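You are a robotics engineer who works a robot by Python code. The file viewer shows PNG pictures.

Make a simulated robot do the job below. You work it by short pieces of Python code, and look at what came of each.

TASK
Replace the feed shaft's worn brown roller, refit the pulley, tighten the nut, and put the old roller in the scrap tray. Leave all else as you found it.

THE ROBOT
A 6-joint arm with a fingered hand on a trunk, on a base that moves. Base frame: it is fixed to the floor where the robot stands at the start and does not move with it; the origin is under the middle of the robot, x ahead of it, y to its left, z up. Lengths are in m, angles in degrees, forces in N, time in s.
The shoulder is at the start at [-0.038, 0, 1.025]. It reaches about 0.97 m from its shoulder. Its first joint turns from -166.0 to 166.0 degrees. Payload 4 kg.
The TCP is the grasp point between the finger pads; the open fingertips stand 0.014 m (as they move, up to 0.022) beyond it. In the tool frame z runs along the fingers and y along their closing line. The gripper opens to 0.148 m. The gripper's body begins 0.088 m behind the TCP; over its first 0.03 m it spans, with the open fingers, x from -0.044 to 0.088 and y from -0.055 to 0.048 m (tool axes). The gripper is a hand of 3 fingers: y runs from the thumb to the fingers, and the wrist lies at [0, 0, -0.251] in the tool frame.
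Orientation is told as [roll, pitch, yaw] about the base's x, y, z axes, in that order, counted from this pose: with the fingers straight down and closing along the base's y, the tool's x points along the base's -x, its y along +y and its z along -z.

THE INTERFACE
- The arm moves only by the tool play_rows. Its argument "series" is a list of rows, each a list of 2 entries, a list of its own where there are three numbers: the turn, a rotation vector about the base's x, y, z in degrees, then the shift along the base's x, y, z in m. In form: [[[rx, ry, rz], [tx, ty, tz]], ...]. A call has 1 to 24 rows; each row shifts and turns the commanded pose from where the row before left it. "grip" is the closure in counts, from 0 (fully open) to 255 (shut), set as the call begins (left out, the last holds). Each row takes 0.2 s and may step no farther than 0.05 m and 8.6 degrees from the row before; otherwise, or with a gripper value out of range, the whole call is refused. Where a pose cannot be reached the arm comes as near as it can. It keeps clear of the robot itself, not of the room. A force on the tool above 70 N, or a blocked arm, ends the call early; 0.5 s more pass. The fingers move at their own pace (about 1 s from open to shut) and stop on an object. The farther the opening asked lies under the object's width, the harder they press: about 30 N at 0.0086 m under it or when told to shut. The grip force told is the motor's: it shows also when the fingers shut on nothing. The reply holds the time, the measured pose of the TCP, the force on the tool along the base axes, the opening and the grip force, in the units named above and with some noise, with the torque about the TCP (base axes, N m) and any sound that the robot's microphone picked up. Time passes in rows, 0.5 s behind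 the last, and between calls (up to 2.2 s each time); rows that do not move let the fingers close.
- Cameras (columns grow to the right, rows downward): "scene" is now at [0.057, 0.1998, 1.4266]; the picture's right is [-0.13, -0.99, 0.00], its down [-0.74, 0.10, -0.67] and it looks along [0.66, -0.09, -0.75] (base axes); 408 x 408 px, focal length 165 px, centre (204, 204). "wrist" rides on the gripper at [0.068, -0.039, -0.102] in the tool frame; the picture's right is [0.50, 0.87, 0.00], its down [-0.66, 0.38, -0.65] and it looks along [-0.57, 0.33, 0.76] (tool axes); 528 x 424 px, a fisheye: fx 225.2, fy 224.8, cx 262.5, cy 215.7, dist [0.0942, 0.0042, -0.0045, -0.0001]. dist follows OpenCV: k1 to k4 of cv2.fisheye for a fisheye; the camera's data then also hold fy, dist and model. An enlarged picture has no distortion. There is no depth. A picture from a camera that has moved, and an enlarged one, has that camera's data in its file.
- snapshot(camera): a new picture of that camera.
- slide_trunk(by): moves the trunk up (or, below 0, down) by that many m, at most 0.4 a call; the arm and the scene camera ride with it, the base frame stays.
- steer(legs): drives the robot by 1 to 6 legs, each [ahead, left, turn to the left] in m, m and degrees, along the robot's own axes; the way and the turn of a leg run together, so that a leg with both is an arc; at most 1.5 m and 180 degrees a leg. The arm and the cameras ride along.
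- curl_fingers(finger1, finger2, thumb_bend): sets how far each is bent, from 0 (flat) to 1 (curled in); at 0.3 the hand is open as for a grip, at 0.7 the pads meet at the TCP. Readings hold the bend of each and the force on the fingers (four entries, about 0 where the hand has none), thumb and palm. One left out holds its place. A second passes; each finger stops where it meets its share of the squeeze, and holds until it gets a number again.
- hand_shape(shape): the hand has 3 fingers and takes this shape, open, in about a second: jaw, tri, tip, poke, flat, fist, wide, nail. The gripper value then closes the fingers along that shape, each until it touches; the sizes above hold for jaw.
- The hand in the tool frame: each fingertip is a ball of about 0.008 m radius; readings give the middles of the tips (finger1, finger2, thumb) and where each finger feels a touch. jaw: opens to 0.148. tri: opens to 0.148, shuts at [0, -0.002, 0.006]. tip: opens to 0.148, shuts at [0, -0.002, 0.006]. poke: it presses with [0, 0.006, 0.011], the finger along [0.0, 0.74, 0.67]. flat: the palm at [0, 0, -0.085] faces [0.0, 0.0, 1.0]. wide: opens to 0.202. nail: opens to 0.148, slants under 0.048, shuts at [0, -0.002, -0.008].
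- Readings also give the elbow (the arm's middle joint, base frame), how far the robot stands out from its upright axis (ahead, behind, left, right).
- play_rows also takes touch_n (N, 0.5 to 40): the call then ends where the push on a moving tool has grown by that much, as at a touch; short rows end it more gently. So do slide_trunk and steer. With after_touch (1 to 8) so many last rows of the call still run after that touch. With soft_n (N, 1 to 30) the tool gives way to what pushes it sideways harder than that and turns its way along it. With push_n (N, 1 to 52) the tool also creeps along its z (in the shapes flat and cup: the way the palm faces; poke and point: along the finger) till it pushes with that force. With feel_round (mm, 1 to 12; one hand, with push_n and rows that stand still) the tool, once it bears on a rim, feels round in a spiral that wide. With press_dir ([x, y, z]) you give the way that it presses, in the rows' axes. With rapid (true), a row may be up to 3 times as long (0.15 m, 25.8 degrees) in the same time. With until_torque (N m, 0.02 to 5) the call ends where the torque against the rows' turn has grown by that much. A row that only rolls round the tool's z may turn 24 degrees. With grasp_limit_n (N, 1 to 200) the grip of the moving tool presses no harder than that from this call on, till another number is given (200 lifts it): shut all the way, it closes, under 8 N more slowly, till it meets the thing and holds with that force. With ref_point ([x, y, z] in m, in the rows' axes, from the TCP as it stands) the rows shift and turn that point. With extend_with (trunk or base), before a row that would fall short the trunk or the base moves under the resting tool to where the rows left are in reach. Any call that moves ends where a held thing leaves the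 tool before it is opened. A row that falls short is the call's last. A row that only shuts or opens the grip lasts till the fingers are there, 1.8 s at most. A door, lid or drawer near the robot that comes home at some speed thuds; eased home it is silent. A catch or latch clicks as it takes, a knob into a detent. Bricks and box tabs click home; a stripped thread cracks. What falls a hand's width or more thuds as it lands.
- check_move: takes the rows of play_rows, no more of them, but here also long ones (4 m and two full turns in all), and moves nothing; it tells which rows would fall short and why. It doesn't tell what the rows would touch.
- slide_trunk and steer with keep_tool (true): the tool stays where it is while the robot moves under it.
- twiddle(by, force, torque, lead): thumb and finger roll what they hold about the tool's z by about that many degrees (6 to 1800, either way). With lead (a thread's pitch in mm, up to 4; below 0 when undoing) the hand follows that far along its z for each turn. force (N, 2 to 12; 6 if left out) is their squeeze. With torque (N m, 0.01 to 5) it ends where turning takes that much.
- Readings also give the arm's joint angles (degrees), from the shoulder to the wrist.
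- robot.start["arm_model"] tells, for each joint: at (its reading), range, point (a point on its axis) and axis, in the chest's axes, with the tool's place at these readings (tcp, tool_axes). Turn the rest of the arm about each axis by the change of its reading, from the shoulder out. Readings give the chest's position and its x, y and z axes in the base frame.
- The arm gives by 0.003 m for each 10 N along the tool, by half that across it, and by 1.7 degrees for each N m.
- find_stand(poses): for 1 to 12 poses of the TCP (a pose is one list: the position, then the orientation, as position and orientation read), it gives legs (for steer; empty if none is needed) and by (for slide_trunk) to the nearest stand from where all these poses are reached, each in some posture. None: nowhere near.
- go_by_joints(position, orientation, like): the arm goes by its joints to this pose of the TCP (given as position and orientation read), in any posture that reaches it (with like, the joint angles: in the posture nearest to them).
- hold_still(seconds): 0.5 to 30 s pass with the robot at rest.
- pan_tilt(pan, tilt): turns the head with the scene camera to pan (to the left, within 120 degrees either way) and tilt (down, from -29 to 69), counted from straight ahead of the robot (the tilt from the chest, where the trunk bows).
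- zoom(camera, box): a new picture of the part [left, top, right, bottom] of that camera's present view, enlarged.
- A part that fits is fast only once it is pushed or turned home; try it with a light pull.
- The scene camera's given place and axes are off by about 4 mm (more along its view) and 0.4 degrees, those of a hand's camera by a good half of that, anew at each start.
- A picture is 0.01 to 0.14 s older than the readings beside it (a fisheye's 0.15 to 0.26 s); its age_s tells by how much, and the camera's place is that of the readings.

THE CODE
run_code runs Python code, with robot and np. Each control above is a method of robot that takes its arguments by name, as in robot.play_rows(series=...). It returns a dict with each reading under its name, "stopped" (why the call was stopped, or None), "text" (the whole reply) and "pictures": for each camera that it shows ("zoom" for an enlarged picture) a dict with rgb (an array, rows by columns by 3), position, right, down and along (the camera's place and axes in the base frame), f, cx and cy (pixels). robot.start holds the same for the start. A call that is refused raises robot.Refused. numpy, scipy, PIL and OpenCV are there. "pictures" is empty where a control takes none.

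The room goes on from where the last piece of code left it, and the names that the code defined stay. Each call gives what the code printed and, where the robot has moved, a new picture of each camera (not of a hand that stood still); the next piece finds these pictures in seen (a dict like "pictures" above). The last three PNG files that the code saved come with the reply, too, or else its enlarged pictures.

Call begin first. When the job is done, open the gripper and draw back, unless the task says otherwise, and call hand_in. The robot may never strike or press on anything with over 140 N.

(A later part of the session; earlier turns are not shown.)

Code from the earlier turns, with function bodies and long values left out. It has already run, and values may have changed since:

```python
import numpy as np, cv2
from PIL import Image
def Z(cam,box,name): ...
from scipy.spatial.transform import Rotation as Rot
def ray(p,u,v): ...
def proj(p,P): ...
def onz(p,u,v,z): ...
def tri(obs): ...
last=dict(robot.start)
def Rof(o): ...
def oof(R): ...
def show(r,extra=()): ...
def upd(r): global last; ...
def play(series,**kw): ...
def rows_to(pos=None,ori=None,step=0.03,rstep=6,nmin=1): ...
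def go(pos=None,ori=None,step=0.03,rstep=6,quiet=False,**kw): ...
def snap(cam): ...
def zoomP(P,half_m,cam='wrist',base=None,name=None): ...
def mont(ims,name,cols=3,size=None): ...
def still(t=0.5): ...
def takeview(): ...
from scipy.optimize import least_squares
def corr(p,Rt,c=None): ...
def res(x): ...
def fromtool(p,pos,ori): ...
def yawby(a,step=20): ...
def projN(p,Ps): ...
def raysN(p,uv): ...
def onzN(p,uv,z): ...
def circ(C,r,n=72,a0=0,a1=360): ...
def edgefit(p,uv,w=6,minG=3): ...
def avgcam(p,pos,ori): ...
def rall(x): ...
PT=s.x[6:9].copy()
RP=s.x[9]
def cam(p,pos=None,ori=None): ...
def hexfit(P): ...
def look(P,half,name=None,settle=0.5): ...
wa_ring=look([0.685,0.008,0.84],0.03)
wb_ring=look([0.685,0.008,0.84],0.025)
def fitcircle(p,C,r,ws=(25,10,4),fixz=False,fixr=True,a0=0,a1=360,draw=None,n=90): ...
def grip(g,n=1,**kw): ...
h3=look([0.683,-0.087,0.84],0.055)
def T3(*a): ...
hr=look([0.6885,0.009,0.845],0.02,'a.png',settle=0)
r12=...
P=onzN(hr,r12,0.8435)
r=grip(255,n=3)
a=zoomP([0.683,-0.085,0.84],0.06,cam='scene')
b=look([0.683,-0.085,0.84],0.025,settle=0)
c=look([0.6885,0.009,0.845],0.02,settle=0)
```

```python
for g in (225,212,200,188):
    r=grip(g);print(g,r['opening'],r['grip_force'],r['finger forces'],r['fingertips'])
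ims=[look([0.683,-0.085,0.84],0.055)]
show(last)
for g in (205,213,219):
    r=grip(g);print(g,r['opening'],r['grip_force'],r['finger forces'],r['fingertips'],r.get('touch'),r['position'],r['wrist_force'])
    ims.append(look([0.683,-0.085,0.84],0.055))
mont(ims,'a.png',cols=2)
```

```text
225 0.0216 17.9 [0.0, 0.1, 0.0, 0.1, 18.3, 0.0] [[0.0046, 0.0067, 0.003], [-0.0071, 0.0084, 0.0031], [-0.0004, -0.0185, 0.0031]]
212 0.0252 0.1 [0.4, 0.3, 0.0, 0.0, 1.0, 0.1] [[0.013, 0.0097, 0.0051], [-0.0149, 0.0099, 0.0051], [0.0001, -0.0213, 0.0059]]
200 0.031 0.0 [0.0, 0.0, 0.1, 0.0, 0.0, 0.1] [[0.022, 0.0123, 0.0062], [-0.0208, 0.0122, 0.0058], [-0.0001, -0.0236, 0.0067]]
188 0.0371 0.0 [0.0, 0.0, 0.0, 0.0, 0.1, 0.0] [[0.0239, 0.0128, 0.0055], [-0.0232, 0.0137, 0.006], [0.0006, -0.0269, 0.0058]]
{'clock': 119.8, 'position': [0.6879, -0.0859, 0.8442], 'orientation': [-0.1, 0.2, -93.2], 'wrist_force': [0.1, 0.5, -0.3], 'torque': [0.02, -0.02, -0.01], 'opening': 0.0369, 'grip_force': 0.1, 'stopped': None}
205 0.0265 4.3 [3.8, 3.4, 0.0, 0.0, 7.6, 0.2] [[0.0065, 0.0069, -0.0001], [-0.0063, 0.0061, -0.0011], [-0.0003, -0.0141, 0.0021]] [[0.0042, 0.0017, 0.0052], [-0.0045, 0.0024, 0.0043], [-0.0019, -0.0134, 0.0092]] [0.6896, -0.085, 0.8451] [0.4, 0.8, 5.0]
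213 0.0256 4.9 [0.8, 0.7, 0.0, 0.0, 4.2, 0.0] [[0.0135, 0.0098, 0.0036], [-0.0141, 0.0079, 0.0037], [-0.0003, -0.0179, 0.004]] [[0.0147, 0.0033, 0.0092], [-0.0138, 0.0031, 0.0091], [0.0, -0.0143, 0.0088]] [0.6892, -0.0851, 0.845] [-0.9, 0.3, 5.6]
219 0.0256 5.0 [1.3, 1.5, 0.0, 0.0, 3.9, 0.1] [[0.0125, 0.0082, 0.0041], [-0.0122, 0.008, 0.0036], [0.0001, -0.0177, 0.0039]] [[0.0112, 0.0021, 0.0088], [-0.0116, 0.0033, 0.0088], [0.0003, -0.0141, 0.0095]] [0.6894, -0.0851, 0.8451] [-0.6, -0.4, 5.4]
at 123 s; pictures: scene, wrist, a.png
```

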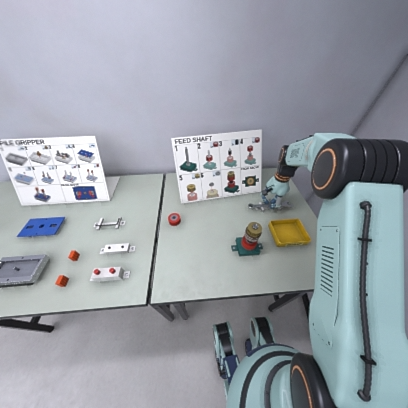

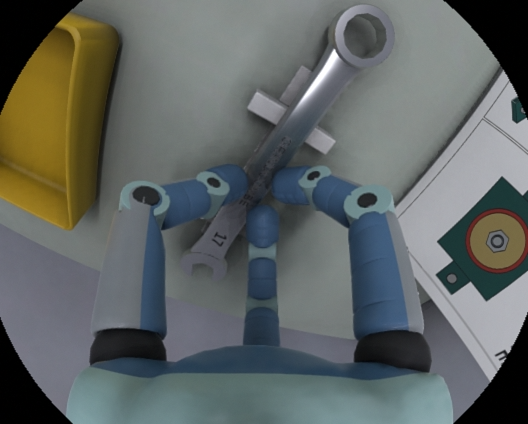

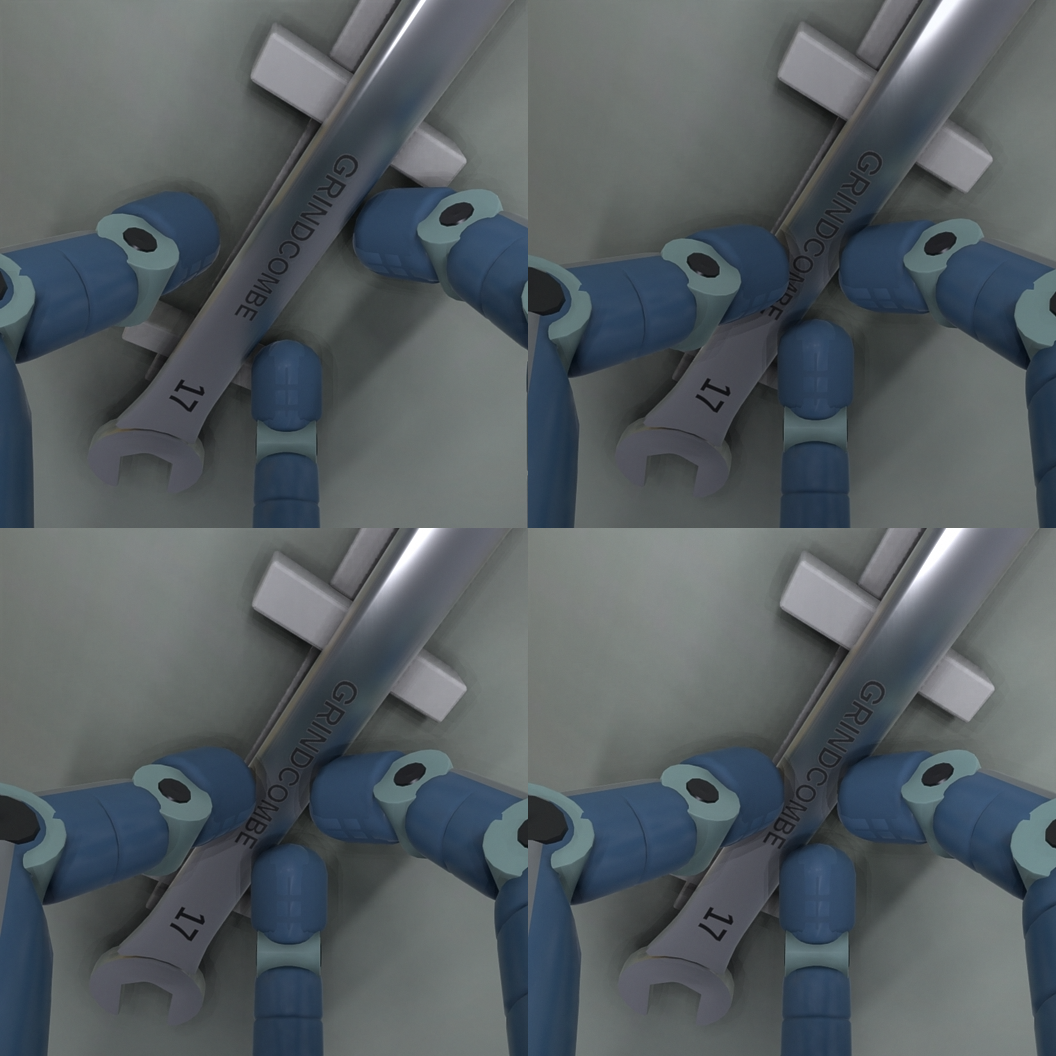

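```python
r=grip(186);show(r,['fingertips'])
r=play([[[0,0,0],[0,0,-0.001]]]*16,touch_n=2);show(r,['fingertips','touch','finger forces'])
r=still(0.5);show(r,['mean force','fingertips','touch'])
```

```text
{'clock': 124.6, 'position': [0.6893, -0.0851, 0.845], 'orientation': [-0.1, 0.2, -93.2], 'wrist_force': [0.3, -0.3, -0.4], 'torque': [0.04, 0.02, 0.0], 'opening': 0.0392, 'grip_force': 0.0, 'stopped': None, 'fingertips': [[0.024, 0.0141, 0.0062], [-0.0239, 0.0144, 0.0068], [0.0001, -0.0293, 0.0061]]}
{'clock': 126.5, 'position': [0.6886, -0.085, 0.8388], 'orientation': [-0.1, 0.2, -93.2], 'wrist_force': [0.2, 1.3, 1.4], 'torque': [-0.04, -0.01, 0.05], 'opening': 0.0399, 'grip_force': 0.0, 'stopped': "stopped in row 7: the force on the tool changed by as much as was asked; the commanded pose now lies on the row's line, as far along as the tool got", 'fingertips': [[0.024, 0.0141, 0.0062], [-0.023, 0.0144, 0.0064], [0.0005, -0.0275, 0.0064]], 'touch': [None, [-0.0333, 0.016, 0.0063], None], 'finger forces': [0.0, 1.5, 0.0, 0.0, 0.0, 0.1]}
{'clock': 127.0, 'position': [0.6886, -0.0855, 0.8392], 'orientation': [-0.1, 0.2, -93.2], 'wrist_force': [0.5, 2.3, 0.0], 'torque': [-0.03, -0.02, 0.05], 'opening': 0.0394, 'grip_force': 0.1, 'stopped': None, 'mean force': [0.75, 1.29, 0.97], 'fingertips': [[0.024, 0.0141, 0.0062], [-0.023, 0.0144, 0.0064], [0.0005, -0.0275, 0.0064]], 'touch': [None, [-0.033, 0.017, 0.0072], None]}
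at 127 s; pictures: scene, wrist
```

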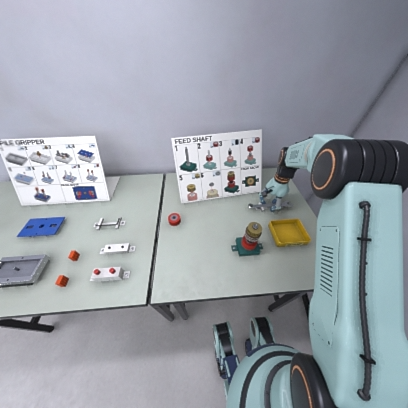

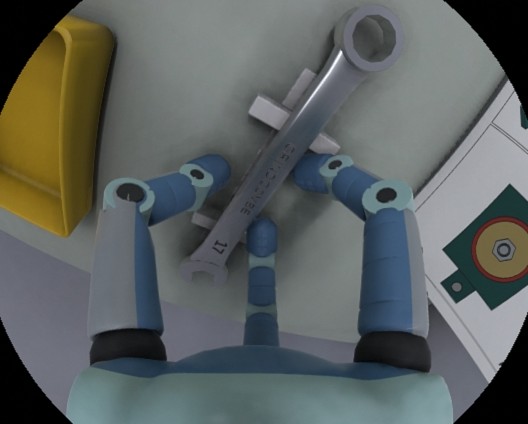

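```python
ims=[]
for g in (203,212,220):
    r=grip(g);print(g,r['opening'],r['grip_force'],r['finger forces'],r['fingertips'],r.get('touch'),r['position'],r['wrist_force'])
    ims.append(look([0.683,-0.085,0.84],0.055))
ims.append(zoomP([0.683,-0.085,0.84],0.06,cam='scene'))
print(last['text'])
mont(ims,'a.png',cols=2,size=528)
```

```text
203 0.0289 5.3 [9.3, 8.5, 0.0, 0.0, 7.1, 0.0] [[0.0066, 0.0076, -0.0001], [-0.0059, 0.0075, -0.0003], [-0.0003, -0.0193, 0.0041]] [[0.0043, 0.0041, 0.0038], [-0.0041, 0.0049, 0.0027], [0.0002, -0.0152, 0.0047]] [0.688, -0.0875, 0.8406] [-0.3, -0.9, 4.2]
212 0.026 7.7 [5.4, 5.4, 0.0, 0.1, 10.3, 0.1] [[0.0077, 0.0081, 0.0008], [-0.0066, 0.0076, 0.0007], [0.001, -0.0201, 0.0047]] [[0.0074, 0.0032, 0.0014], [-0.0068, 0.0033, 0.0022], [-0.0003, -0.0147, 0.0038]] [0.6871, -0.0873, 0.8378] [-0.8, 0.7, -0.4]
220 0.0227 11.0 [9.8, 9.3, 0.1, 0.0, 13.4, 0.0] [[0.0062, 0.0075, 0.0014], [-0.006, 0.0077, 0.0023], [-0.0004, -0.0207, 0.006]] [[0.0039, 0.0037, 0.002], [-0.0032, 0.0035, 0.0014], [-0.0006, -0.0148, 0.0054]] [0.687, -0.0872, 0.8382] [0.7, 0.2, 0.1]
clock: 131.3
position: [0.6871, -0.0873, 0.8386]
orientation: [-0.1, 0.1, -93.2]
wrist_force: [0.4, 0.5, 0.7]
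mean force: [-0.1, -0.3, 0.54]
torque: [0.03, 0.04, -0.01]
opening: 0.0214
grip_force: 6.6
shape: jaw
bend: [0.7, 0.7, 0.63]
finger forces: [5.0, 5.5, 0.0, 0.0, 8.6, 0.0]
fingertips: [[0.007, 0.0094, 0.0022], [-0.0073, 0.0084, 0.0018], [-0.0004, -0.0207, 0.006]]
touch: [[0.0058, 0.0042, 0.0039], [-0.0068, 0.0041, 0.0034], [0.0004, -0.0141, 0.0043]]
joint angles: [18.1, 36.1, 0.0, 78.3, 4.2, 55.6, -17.6]
elbow: [0.4024, 0.0174, 1.2558]
trunk travel left (down, up): [-0.175, 0.142]
robot x, y, heading: [0.1483, 0.0992, -0.4]
stands out: [0.592, 0.313, 0.344, 0.26]
chest position: [0.0856, 0.0978, 1.0299]
chest axes: [[0.9822, -0.0095, -0.1875], [0.0097, 1.0, 0.0], [0.1875, -0.0018, 0.9823]]
head pan, tilt: [-7.4, 48.3]
at 131 s; pictures: scene, wrist, a.png
```

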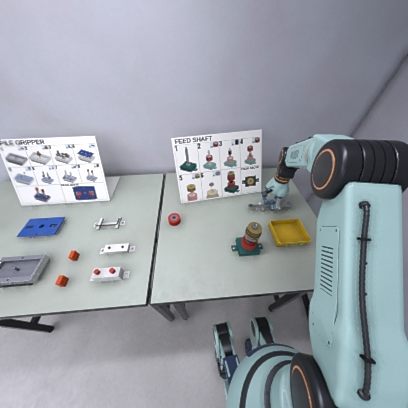

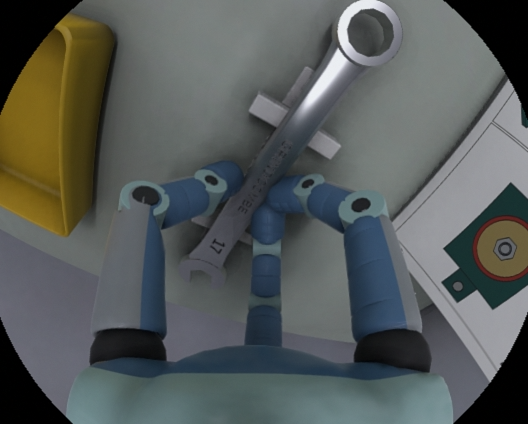

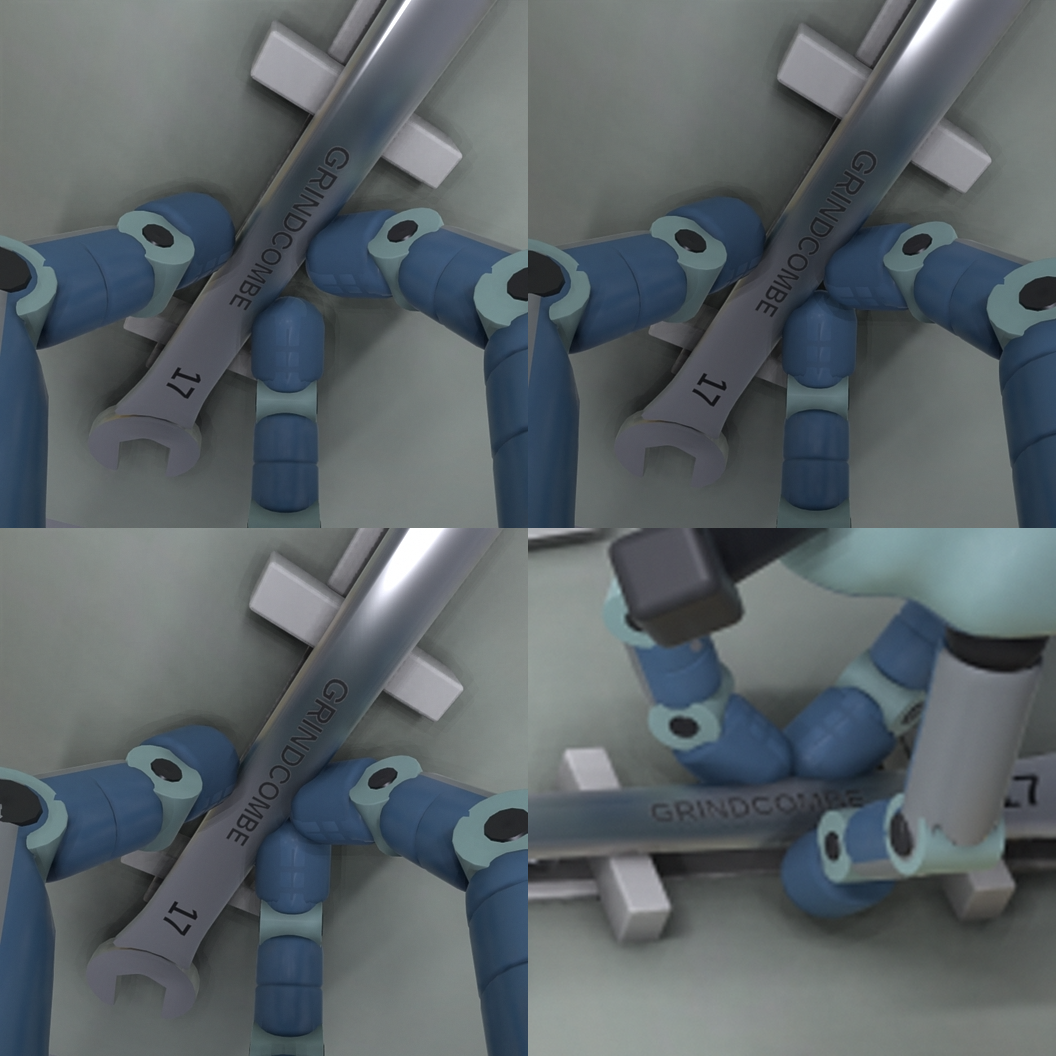

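```python
def st(r=None):
    r=r or last
    print('pos',r['position'],r['orientation'],'F',r.get('mean force',r['wrist_force']),'T',r['torque'],'op',r['opening'],r['grip_force'],'ff',r['finger forces'],'tips',r['fingertips'],'touch',r.get('touch'),r['stopped'])
WGRASP=(list(last['position']),list(last['orientation']))
r=grip(255,n=3);st()
still(1);st()
r=play([[[0,0,0],[0,0,0.005]]]*5);st()
still(1);st()
a=look([0.683,-0.085,0.865],0.055); b=zoomP([0.683,-0.085,0.865],0.12,cam='scene')
c=cam(robot.zoom(camera='wrist',box=[320,0,420,100])['pictures']['zoom'])
mont([a,b,c],'a.png',size=600)
```

```text
pos [0.6871, -0.0873, 0.838] [-0.1, 0.1, -93.2] F [-0.13, 0.03, 0.0] T [0.01, -0.01, -0.01] op 0.0218 30.1 ff [27.4, 27.9, 0.1, 0.0, 28.6, 0.0] tips [[0.0048, 0.0072, 0.0009], [-0.0049, 0.0076, 0.0006], [-0.0001, -0.019, 0.0056]] touch [[0.0014, 0.0059, 0.0006], [-0.0038, 0.005, 0.0024], [-0.0003, -0.0152, 0.0057]] None
pos [0.6871, -0.0873, 0.838] [-0.1, 0.1, -93.2] F [-0.02, 0.26, -0.25] T [-0.01, 0.02, -0.02] op 0.0218 29.9 ff [27.5, 28.0, 0.0, 0.0, 28.6, 0.0] tips [[0.0048, 0.0072, 0.0009], [-0.0049, 0.0076, 0.0006], [-0.0001, -0.019, 0.0056]] touch [[0.0015, 0.005, 0.0009], [-0.0031, 0.0049, 0.0016], [0.0001, -0.015, 0.0058]] None
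pos [0.6885, -0.0875, 0.8639] [-0.1, 0.1, -93.2] F [-0.6, -0.1, -0.9] T [0.02, -0.02, -0.02] op 0.0218 30.1 ff [27.7, 27.9, 0.0, 0.0, 28.4, 0.0] tips [[0.0048, 0.0064, 0.0002], [-0.0049, 0.0076, 0.0006], [-0.0001, -0.019, 0.0056]] touch [[0.0023, 0.005, 0.0005], [-0.0031, 0.0048, 0.002], [0.0002, -0.0149, 0.0054]] None
pos [0.6886, -0.0875, 0.8635] [-0.1, 0.1, -93.2] F [-0.17, -0.01, -1.19] T [0.0, -0.02, -0.03] op 0.0218 29.9 ff [27.7, 27.9, 0.0, 0.0, 28.4, 0.0] tips [[0.0048, 0.0064, 0.0002], [-0.0049, 0.0076, 0.0006], [-0.0001, -0.019, 0.0056]] touch [[0.0028, 0.0046, 0.0009], [-0.0026, 0.0052, 0.0018], [0.0002, -0.0144, 0.005]] None
at 136 s; pictures: scene, wrist, a.png
```

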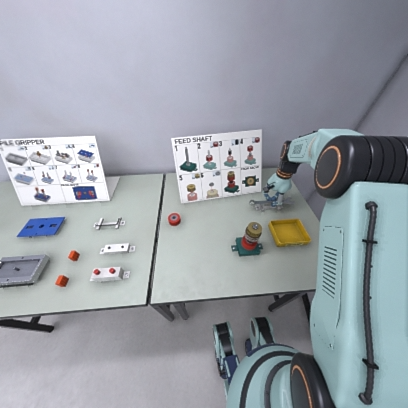

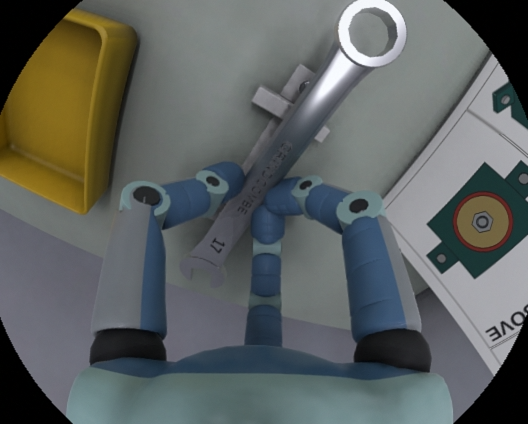

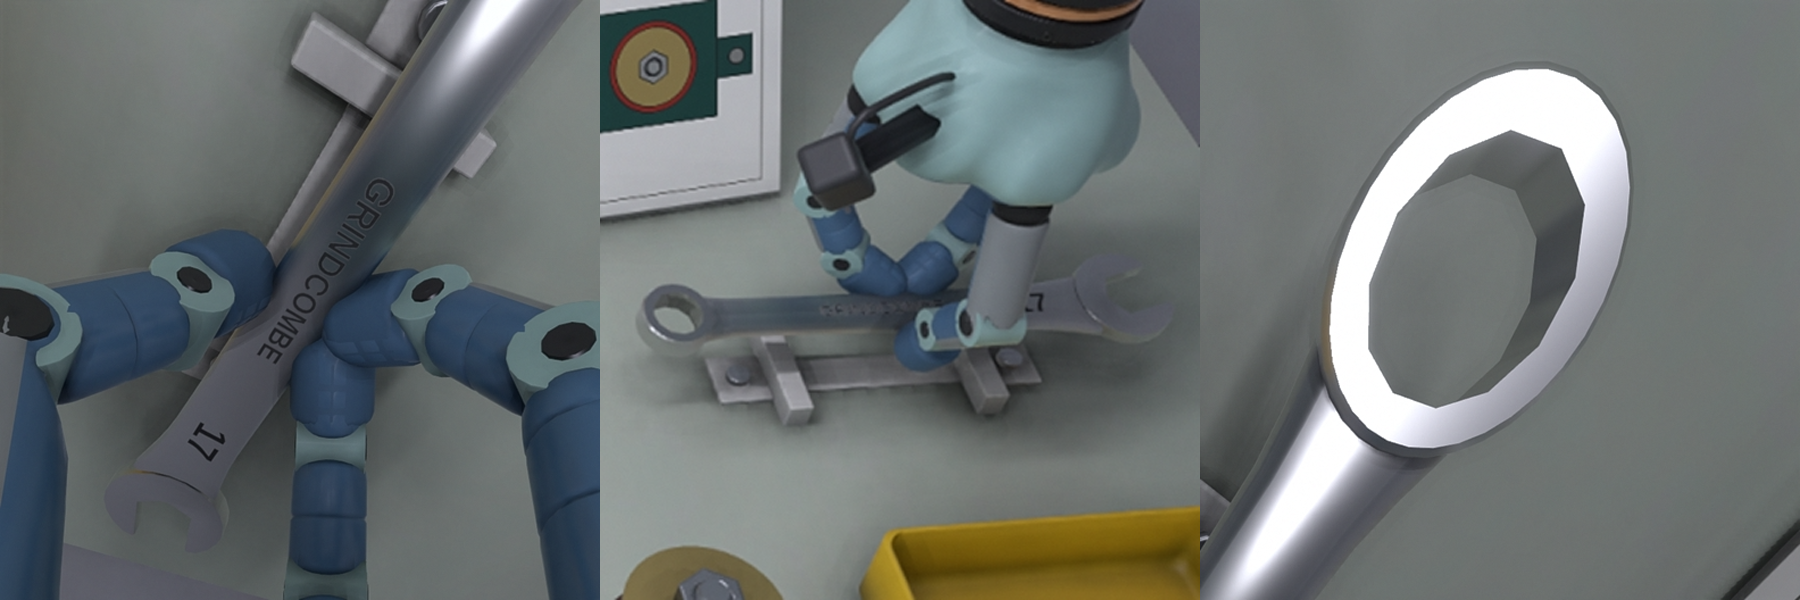

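```python
# wrench model: origin ring top centre, x toward ring end, z up (from its rest pose)
RC0=np.array([0.6895,0.0093,0.8435]); ang0=86.5
Rw0=Rot.from_euler('z',ang0,degrees=True).as_matrix()
tom=lambda P:(np.asarray(P)-RC0)@Rw0
P=onzN(hr,r12,0.8435);M12=tom(P);print(np.degrees(np.arctan2(M12[:,1],M12[:,0])))
# bottom vertices seen in hr
for uvb,i in (((289,261),2),((267,211),1)):
    o,d=ray(hr,*uvb);t=((P[i]-o)[:2]@d[:2])/(d[:2]@d[:2]);print('thick',0.8435-(o+t*d)[2],(o+t*d-P[i])[:2])
k=0.8
ME=tom(onz(h3,(1632-1320)*k,402*k,0.8403));MG=tom(onz(h3,(1757-1320)*k,188*k,0.8403));M7=tom(onz(h3,(1557-1320)*k,551*k,0.8403))
MJ1=tom(onz(h3,(1459-1320)*k,624*k,0.8415));MJ2=tom(onz(h3,(1527-1320)*k,628*k,0.8415))
print(ME,MG,M7,MJ1,MJ2)
a12=np.radians(np.round(np.degrees(np.arctan2(M12[:,1],M12[:,0]))/30)*30);M12=0.00972*np.c_[np.cos(a12),np.sin(a12),0*a12]
k=0.88
uvc=(np.array([(1511,130),(1561,149),(1585,205),(1576,277),(1541,344),(1489,392),(1436,407),(1392,394),(1369,350),(1369,290),(1395,217),(1448,157)])-[1200,0])*k
def fitw(obsl,x0):
    def f(x):
        R=Rot.from_rotvec(x[3:]).as_matrix()
        return np.concatenate([w*(projN(p,np.atleast_2d(M)@R.T+x[:3])-np.atleast_2d(uv)).ravel() for p,M,uv,w in obsl])
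    t=least_squares(f,x0,x_scale=[1e-3]*3+[1e-2]*3);return t
def intool(x):
    Rt=Rof(last['orientation']);return Rt.T@(x[:3]-last['position']),Rt.T@Rot.from_rotvec(x[3:]).as_matrix()
xw=np.r_[RC0+[0,0,0.028],0,0,np.radians(ang0)]
t=fitw([(c,M12,uvc,1)],xw);print(t.x[:3],Rot.from_rotvec(t.x[3:]).as_euler('ZYX',degrees=True),t.fun.std())
t=fitw([(c,M12,uvc,1),(a,[MG,ME,M7],np.array([(378,192),(270,353),(208,460)])*k,1)],xw);print(t.x[:3],Rot.from_rotvec(t.x[3:]).as_euler('ZYX',degrees=True),t.fun)
print(intool(t.x))
```

```text
[  30.3895    0.0729  -29.7806  -59.1738  -88.2651 -118.4429 -149.4841
 -179.2354  151.1379  121.6718   90.4243   59.382 ]
thick 0.011270509609085932 [-0.      0.0001]
thick 0.011718736969677512 [-0.0004  0.0003]
[-0.1068  0.0001 -0.0032] [-0.0607  0.0009 -0.0032] [-0.1496 -0.0031 -0.0032] [-0.1822  0.0084 -0.002 ] [-0.1751 -0.0067 -0.002 ]
[0.6864 0.0072 0.871 ] [ 88.3076  -3.8475 -11.1769] 0.8278590725091602
[0.6862 0.0071 0.8715] [ 86.8248  -1.9423 -14.9588] [-1.0839  2.0992  0.7547  0.7665  1.2574 -0.1147  1.1397  0.6044 -0.3624
  1.336  -0.0425 -0.3056 -0.2755  0.7371  0.1093 -1.2733 -1.5257 -0.7289
 -1.1936 -3.7839  0.7798 -1.1667 -0.2179  0.8736 -0.2643 -0.0873 -0.374
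  1.4909  2.0077 -0.3669]
(array([ 0.0943, -0.0077, -0.0078]), array([[ 0.9995,  0.0079, -0.0312],
       [-0.0005, -0.9657, -0.2598],
       [-0.0321,  0.2597, -0.9652]]))
at 136 s; pictures: none, as the robot has not moved
```

```python
MB=M12[[0,1,2,3]]-[0,0,0.0113]
uvb=(np.array([(1472,174),(1515,190),(1537,240),(1530,309)])-[1200,0])*k
t=fitw([(c,M12,uvc,1),(c,MB,uvb,1),(a,[MG,ME,M7],np.array([(378,192),(270,353),(208,460)])*k,0.5)],xw);print(t.x[:3],Rot.from_rotvec(t.x[3:]).as_euler('ZYX',degrees=True),t.fun)
wp,wR=intool(t.x)
def wrench_pose(C,heading):
    Rw=Rot.from_euler('z',heading,degrees=True).as_matrix();Rt=Rw@wR.T
    return np.array(C)-Rt@wp,oof(Rt)
go([0.66,-0.087,0.95],None,step=0.02,quiet=True)
go([0.60,-0.05,1.02],None,step=0.02,quiet=True)
pos,ori=wrench_pose([PT[0],PT[1],1.02],87);print(pos,ori)
go(pos,ori,step=0.02,rstep=3);still();st()
c=cam(robot.zoom(camera='wrist',box=[330,0,410,80])['pictures']['zoom'])
b=zoomP([PT[0],PT[1]-0.02,1.0],0.06,cam='scene')
mont([c,b],'a.png',size=792)
```

```text
[0.6861 0.007  0.8718] [ 87.313   -1.9319 -11.1886] [-0.6647  0.7259  0.5563  0.2024  0.2633  0.1434 -0.2711  1.2374 -1.5667
  2.01   -0.6394  0.4053 -0.2585  1.6049  0.4821 -0.288  -1.0761  0.0541
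 -0.7739 -3.6757  1.2508 -2.0075  0.3541 -0.6304 -0.6904  2.1558  0.8335
  2.1197  0.5718  0.2012  0.878  -5.1164  0.2651  0.7039  0.7879  1.6136
  2.4957  0.462 ]
[ 0.4943 -0.0065  1.0137] [-11.277   -1.8966 -93.148 ]
{'clock': 140.6, 'position': [0.4917, -0.0094, 1.0125], 'orientation': [-11.3, -1.9, -93.0], 'wrist_force': [0.5, -0.9, -1.3], 'torque': [0.0, 0.0, -0.01], 'opening': 0.0216, 'grip_force': 30.0, 'stopped': None}
pos [0.4921, -0.0092, 1.0127] [-11.3, -1.9, -93.0] F [-0.51, 0.22, -1.09] T [0.0, -0.02, -0.03] op 0.0216 29.8 ff [0.0, 0.1, 0.0, 0.0, 28.2, 0.0] tips [[0.0048, 0.0064, 0.0002], [-0.0048, 0.0069, 0.0007], [-0.0001, -0.019, 0.0056]] touch [None, None, [0.0004, -0.0152, 0.0053]] None
at 141 s; pictures: scene, wrist, a.png
```

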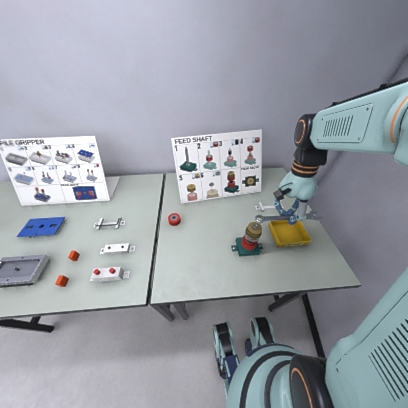

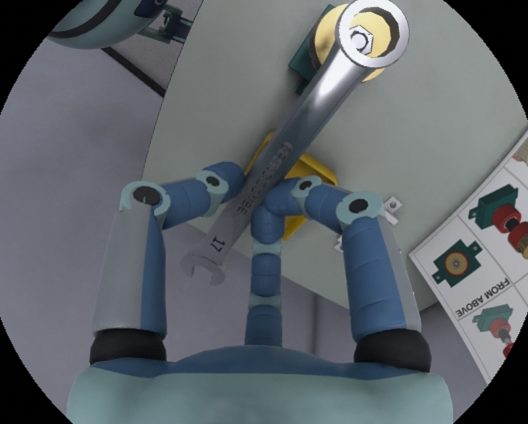

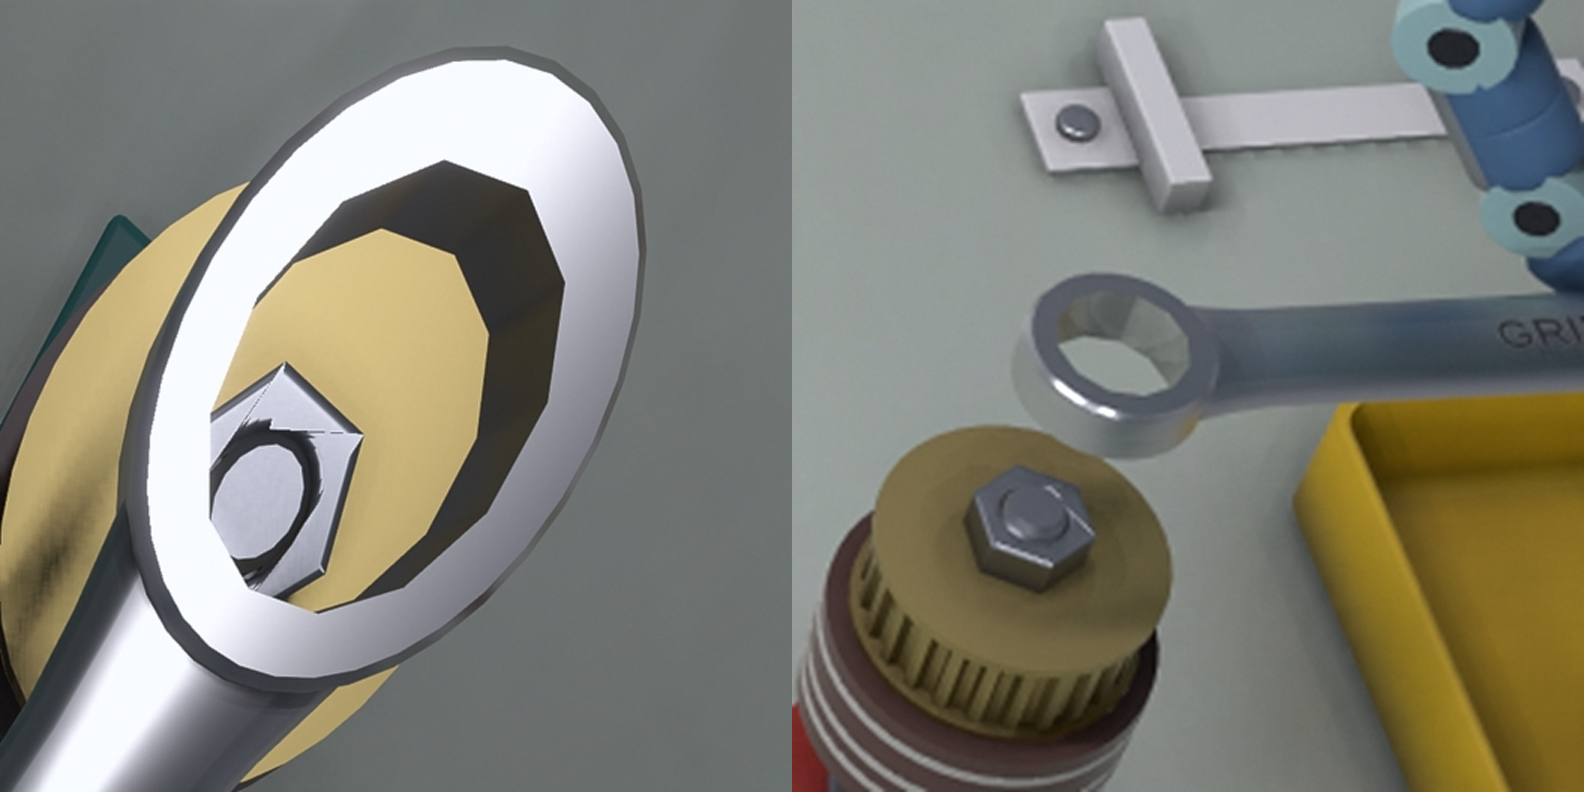

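```python
k=2/3
uvc=np.array([(444,160),(528,190),(565,283),(548,402),(488,515),(402,588),(317,613),(247,587),(210,517),(211,413),(254,301),(342,202)])*k
uvb=np.array([(381,228),(455,255),(489,333),(478,428),(426,533),(293,263)])*k
a=cam(robot.zoom(camera='wrist',box=[170,110,330,290])['pictures']['zoom']);Image.fromarray(a['rgb']).save('a.png')
xw=np.r_[PT[0],PT[1],1.02,0,0,np.radians(87)]
for th in (0.0105,0.0113,0.012):
    MB=M12[[0,1,2,3,4,11]]-[0,0,th]
    t=fitw([(c,M12,uvc,1),(c,MB,uvb,1)],xw);print(th,t.x[:3],Rot.from_rotvec(t.x[3:]).as_euler('ZYX',degrees=True),t.fun.std())
print(t.fun.reshape(-1,2))
print(onzN(c,np.array([(285,363),(363,434),(325,573),(262,500)])*k,0.974),onzN(c,np.array([(262,500)])*k,0.9765))
```

```text
0.0105 [0.4916 0.0856 1.0213] [87.2082 -0.7311  0.9252] 1.2507275094285766
0.0113 [0.4916 0.0857 1.0212] [87.1295 -1.7622  0.5251] 1.1409287384072107
0.012 [0.4916 0.0857 1.021 ] [87.0727 -2.5722  0.1988] 1.1216903384259254
[[-0.0975  0.0718]
 [-0.1312 -0.0321]
 [ 0.1512 -0.7944]
 [-0.2934 -0.1396]
 [-1.0866 -1.7769]
 [ 0.4037 -0.6212]
 [ 0.1536  0.2745]
 [ 0.5105  1.3368]
 [-1.1108  1.1462]
 [-0.9015  1.1583]
 [ 1.6483 -1.4625]
 [ 0.0703  0.4232]
 [ 0.683  -0.0435]
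 [-0.2874 -0.8866]
 [-0.1379 -0.8245]
 [-1.0499  4.2901]
 [-0.1246 -1.9641]
 [ 1.5135  0.1446]]
[[0.4889 0.0965 0.974 ]
 [0.4985 0.096  0.974 ]
 [0.5029 0.0874 0.974 ]
 [0.4938 0.0887 0.974 ]] [[0.4935 0.0882 0.9765]]
at 141 s; pictures: a.png
```

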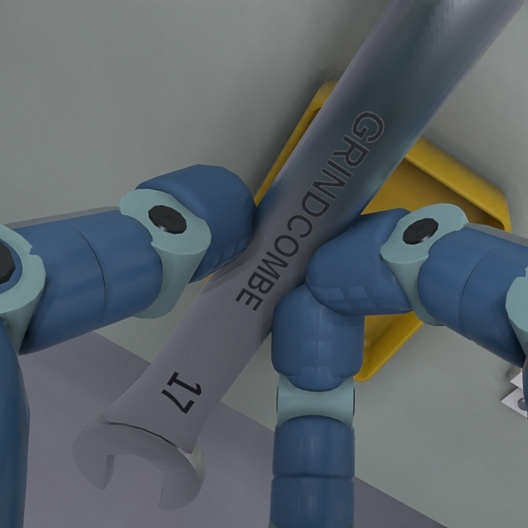

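```python
MB=M12[[0,1,2,3,4,11]]-[0,0,0.0113]
t=fitw([(c,M12,uvc,1),(c,MB,uvb,1),(a,[MG,ME,M7,MJ1,MJ2],np.array([(370,127),(250,300),(187,411),(108,455),(165,468)]),0.7)],xw);print(t.x[:3],Rot.from_rotvec(t.x[3:]).as_euler('ZYX',degrees=True),t.fun[-10:],t.fun.std())
wp,wR=intool(t.x);print(wp,wR)
def wnow():
    Rt=Rof(last['orientation']);return np.array(last['position'])+Rt@wp,Rt@wR
def pul_meas(draw=None):
    p=cam(robot.zoom(camera='wrist',box=[300,0,440,140])['pictures']['zoom'])
    C,R=wnow();mask=np.zeros(p['rgb'].shape[:2],np.uint8)
    ring=np.r_[circ([0,0,0],0.017),circ([0,0,-0.0113],0.017)]
    hand=np.array([[x,y,z] for x in (0,-0.06) for y in(-0.011,0.011) for z in (0,-0.01)])
    for S in (ring,hand): cv2.fillConvexPoly(mask,cv2.convexHull(projN(p,S@R.T+C).astype(np.int32)),1)
    X=PT.copy()
    for w in (14,6,3):
        e=edgefit(p,projN(p,circ(X,RP,120))-0.5,w=w);e=e[mask[e[:,1].astype(int),e[:,0].astype(int)]==0]
        t=least_squares(lambda y:np.linalg.norm(onzN(p,e,PT[2])[:,:2]-y,axis=1)-RP,X[:2],loss='cauchy',f_scale=2e-4,x_scale=1e-3);X[:2]=t.x
    if draw is not None:
        im=p['rgb'].copy()
        for u in e: cv2.circle(im,(int(u[0]),int(u[1])),1,(0,255,0),-1)
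        for u in projN(p,M12@R.T+C): cv2.circle(im,(int(u[0]),int(u[1])),2,(255,0,0),-1)
        draw.append(im)
    return X,len(e)
ims=[]
pos,ori=wrench_pose([PT[0],PT[1],0.993],87.2)
go(pos,ori,step=0.01);still()
for i in range(3):
    X,n=pul_meas(ims);C,R=wnow();print('pulley',X,n,'ring',C,Rot.from_matrix(R).as_euler('ZYX',degrees=True),'err',(X-C)[:2]*1000)
    if i<2:
        d=(X-C)*[1,1,0]*0.6;play([[[0,0,0],d]]);still()
ims.append(zoomP([PT[0],PT[1],0.98],0.035,cam='scene'))
mont(ims,'a.png',cols=2,size=528)
```

```text
[0.4916 0.0856 1.0214] [86.9582 -1.4638  0.5028] [-2.3609  0.0965  0.8628  0.7856  1.6224  0.1262  1.5525 -0.2629  0.2354
 -0.9117] 1.2109623737293496
[ 0.0943 -0.0077 -0.0105] [[ 0.9983  0.0002 -0.0587]
 [-0.0108 -0.9823 -0.187 ]
 [-0.0577  0.1873 -0.9806]]
{'clock': 142.2, 'position': [0.4945, -0.0057, 0.9879], 'orientation': [-10.8, -3.3, -92.7], 'wrist_force': [-0.2, -0.1, -1.0], 'torque': [0.02, -0.02, 0.0], 'opening': 0.0216, 'grip_force': 29.7, 'stopped': None}
pulley [0.4929 0.0882 0.9661] 46 ring [0.4938 0.0893 0.9941] [87.1993 -0.064  -0.197 ] err [-0.8753 -1.1261]
pulley [0.4935 0.0875 0.9661] 48 ring [0.4941 0.0879 0.994 ] [87.2876 -0.064   0.0027] err [-0.5179 -0.4069]
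pulley [0.4936 0.0875 0.9661] 47 ring [0.4941 0.0879 0.994 ] [87.2876 -0.064   0.0027] err [-0.5147 -0.4251]
at 145 s; pictures: scene, wrist, a.png
```

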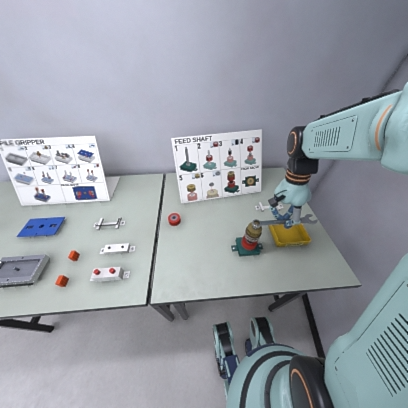

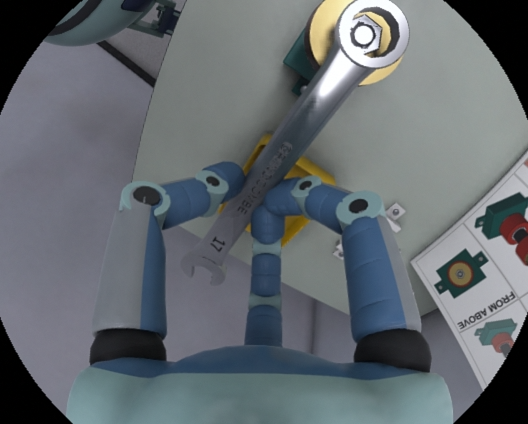

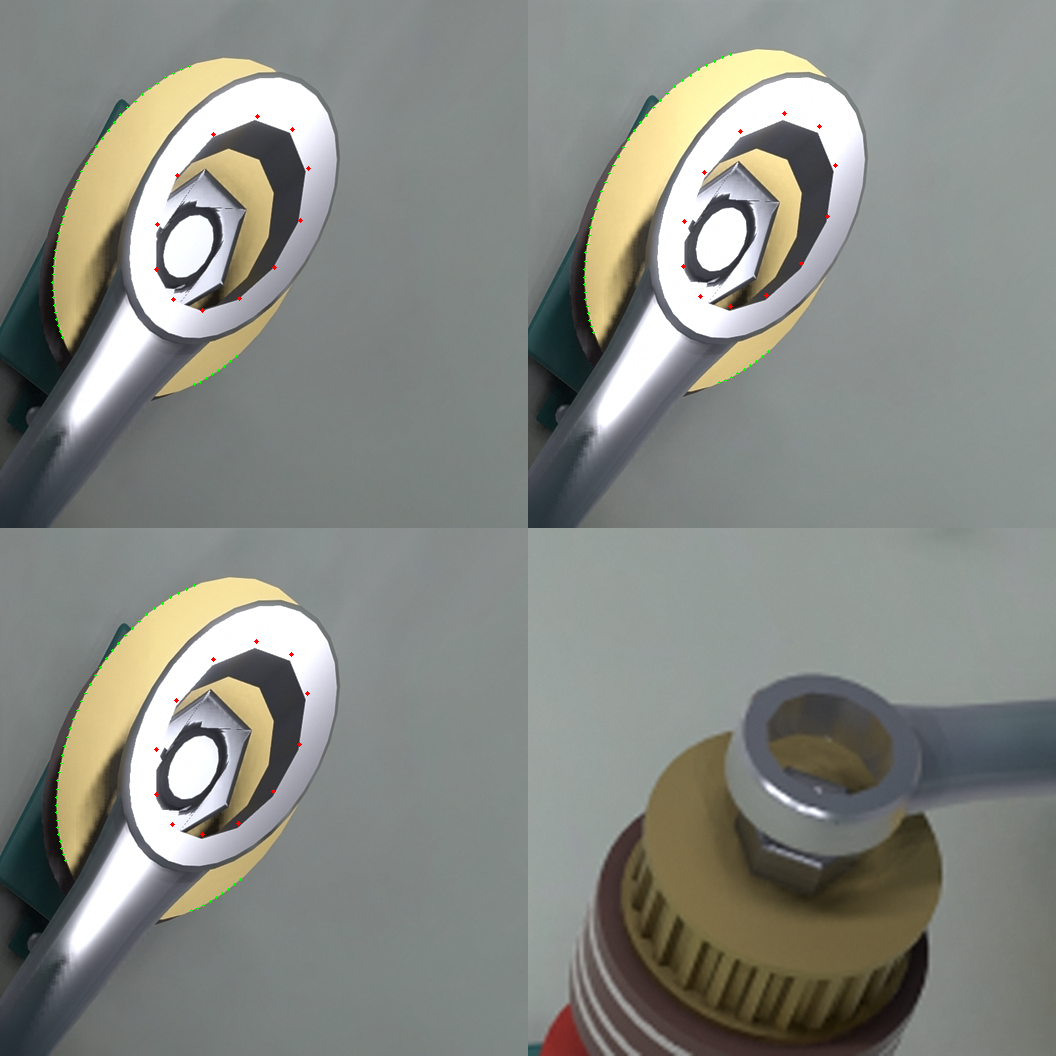

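```python
camAvg=cam
def cam(p,pos=None,ori=None):
    pos=last['position'] if pos is None else pos; ori=last['orientation'] if ori is None else ori
    return corr(fromtool(p,pos,ori),Rof(ori))
c=cam(robot.zoom(camera='wrist',box=[330,0,410,80])['pictures']['zoom'])
a=cam(a)
C,R=wnow()
t=fitw([(c,M12,uvc,1),(c,MB,uvb,1),(a,[MG,ME,M7,MJ1,MJ2],np.array([(370,127),(250,300),(187,411),(108,455),(165,468)]),0.7)],np.r_[C,Rot.from_matrix(R).as_rotvec()])
wp,wR=intool(t.x);print(wp,t.fun.std())
ims=[]
X,n=pul_meas(ims);C,R=wnow();print('pulley',X,n,'ring',C,Rot.from_matrix(R).as_euler('ZYX',degrees=True),'err',(X-C)[:2]*1000)
play([[[0,0,0],np.r_[(X-C)[:2]*0.7,-0.006]]]);still()
X,n=pul_meas(ims);C,R=wnow();print('pulley',X,n,'ring',C,Rot.from_matrix(R).as_euler('ZYX',degrees=True),'err',(X-C)[:2]*1000)
ims.append(zoomP([PT[0],PT[1],0.98],0.035,cam='scene'));st()
mont(ims,'a.png',cols=3,size=528)
```

```text
[ 0.0942 -0.0073 -0.0103] 1.2109623735813828
pulley [0.4936 0.0877 0.9661] 48 ring [0.4944 0.0877 0.9937] [87.3376 -0.0119 -0.0373] err [-0.8086  0.0192]
pulley [0.4932 0.0881 0.9661] 56 ring [0.493  0.0882 0.9882] [87.3376 -0.0119 -0.0373] err [ 0.2013 -0.1275]
pos [0.4938, -0.0066, 0.9822] [-10.8, -3.3, -92.7] F [0.1, 0.23, -0.85] T [0.02, -0.01, 0.0] op 0.0216 29.4 ff [0.0, 0.0, 0.1, 0.1, 28.3, 0.1] tips [[0.0048, 0.0064, 0.0002], [-0.0048, 0.0069, 0.0007], [-0.0001, -0.019, 0.0056]] touch [None, None, [0.0004, -0.0151, 0.0058]] None
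at 146 s; pictures: scene, wrist, a.png
```

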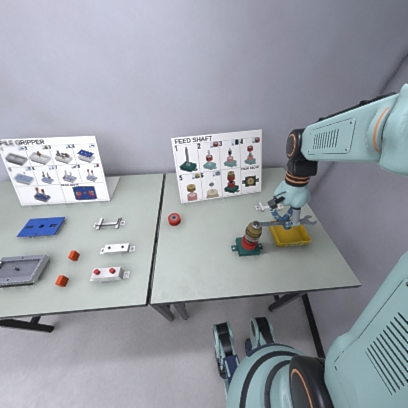

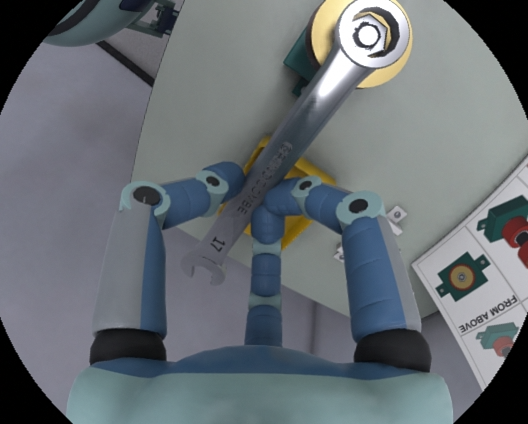

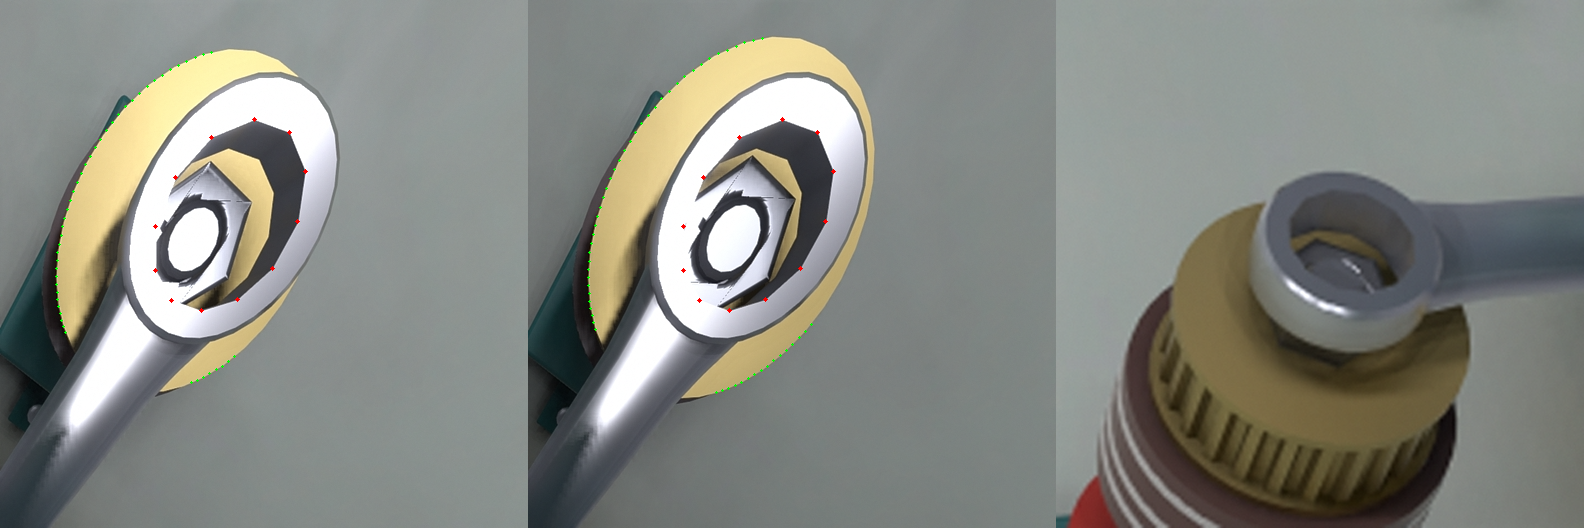

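```python
r=play([[[0,0,0],[0,0,-0.001]]]*11,touch_n=2);st()
still();st();ims=[]
X,n=pul_meas(ims);C,R=wnow();print('pulley',X,n,'ring',C,Rot.from_matrix(R).as_euler('ZYX',degrees=True),'err',(X-C)[:2]*1000)
ims.append(zoomP([PT[0],PT[1],0.98],0.035,cam='scene'))
mont(ims,'a.png',cols=3,size=700)
```

```text
pos [0.4941, -0.0075, 0.9715] [-10.8, -3.3, -92.7] F [-0.5, -0.2, -1.3] T [0.04, -0.01, 0.02] op 0.0216 30.4 ff [0.0, 0.0, 0.0, 0.0, 28.4, 0.0] tips [[0.0048, 0.0064, 0.0002], [-0.0048, 0.0069, 0.0007], [-0.0001, -0.019, 0.0056]] touch [None, None, [0.0001, -0.0145, 0.005]] None
pos [0.494, -0.0075, 0.9716] [-10.8, -3.3, -92.7] F [-0.16, -0.02, -1.0] T [0.03, -0.02, -0.01] op 0.0216 29.4 ff [0.1, 0.0, 0.1, 0.1, 28.4, 0.0] tips [[0.0048, 0.0064, 0.0002], [-0.0048, 0.0069, 0.0007], [-0.0001, -0.019, 0.0056]] touch [None, None, [0.0003, -0.015, 0.0049]] None
pulley [0.4934 0.0874 0.9661] 87 ring [0.4932 0.0873 0.9776] [87.3376 -0.0119 -0.0373] err [0.156  0.1065]
at 149 s; pictures: scene, wrist, a.png
```

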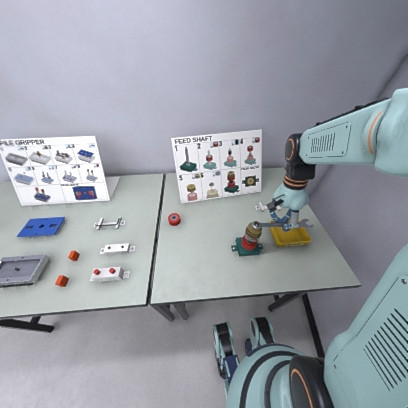

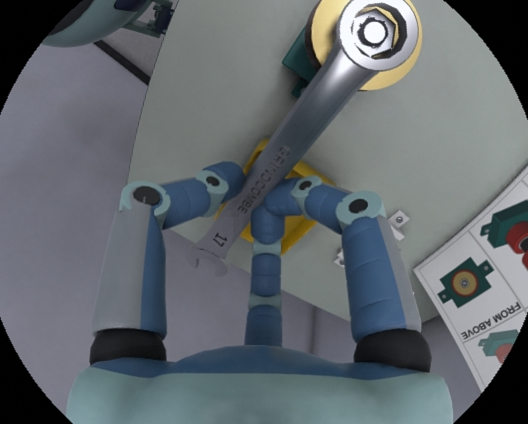

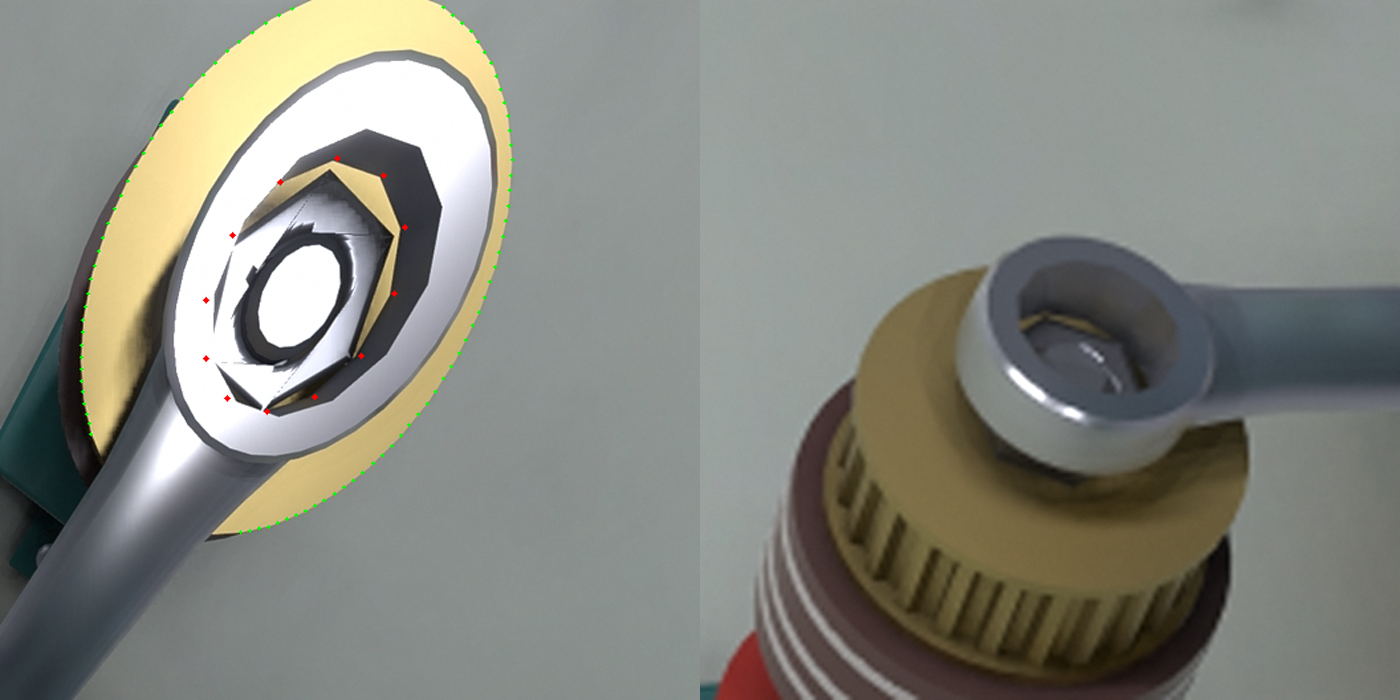

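```python
c=cam(robot.zoom(camera='wrist',box=[335,0,415,80])['pictures']['zoom'])
a=cam(robot.zoom(camera='wrist',box=[170,110,330,290])['pictures']['zoom'])
mont([c],'a.png',size=1056);Image.fromarray(a['rgb']).save('b.png')
s1=zoomP([PT[0],PT[1],0.975],0.02,cam='scene');mont([s1],'c.png',size=816)
```

```text
at 149 s; pictures: a.png, b.png, c.png
```

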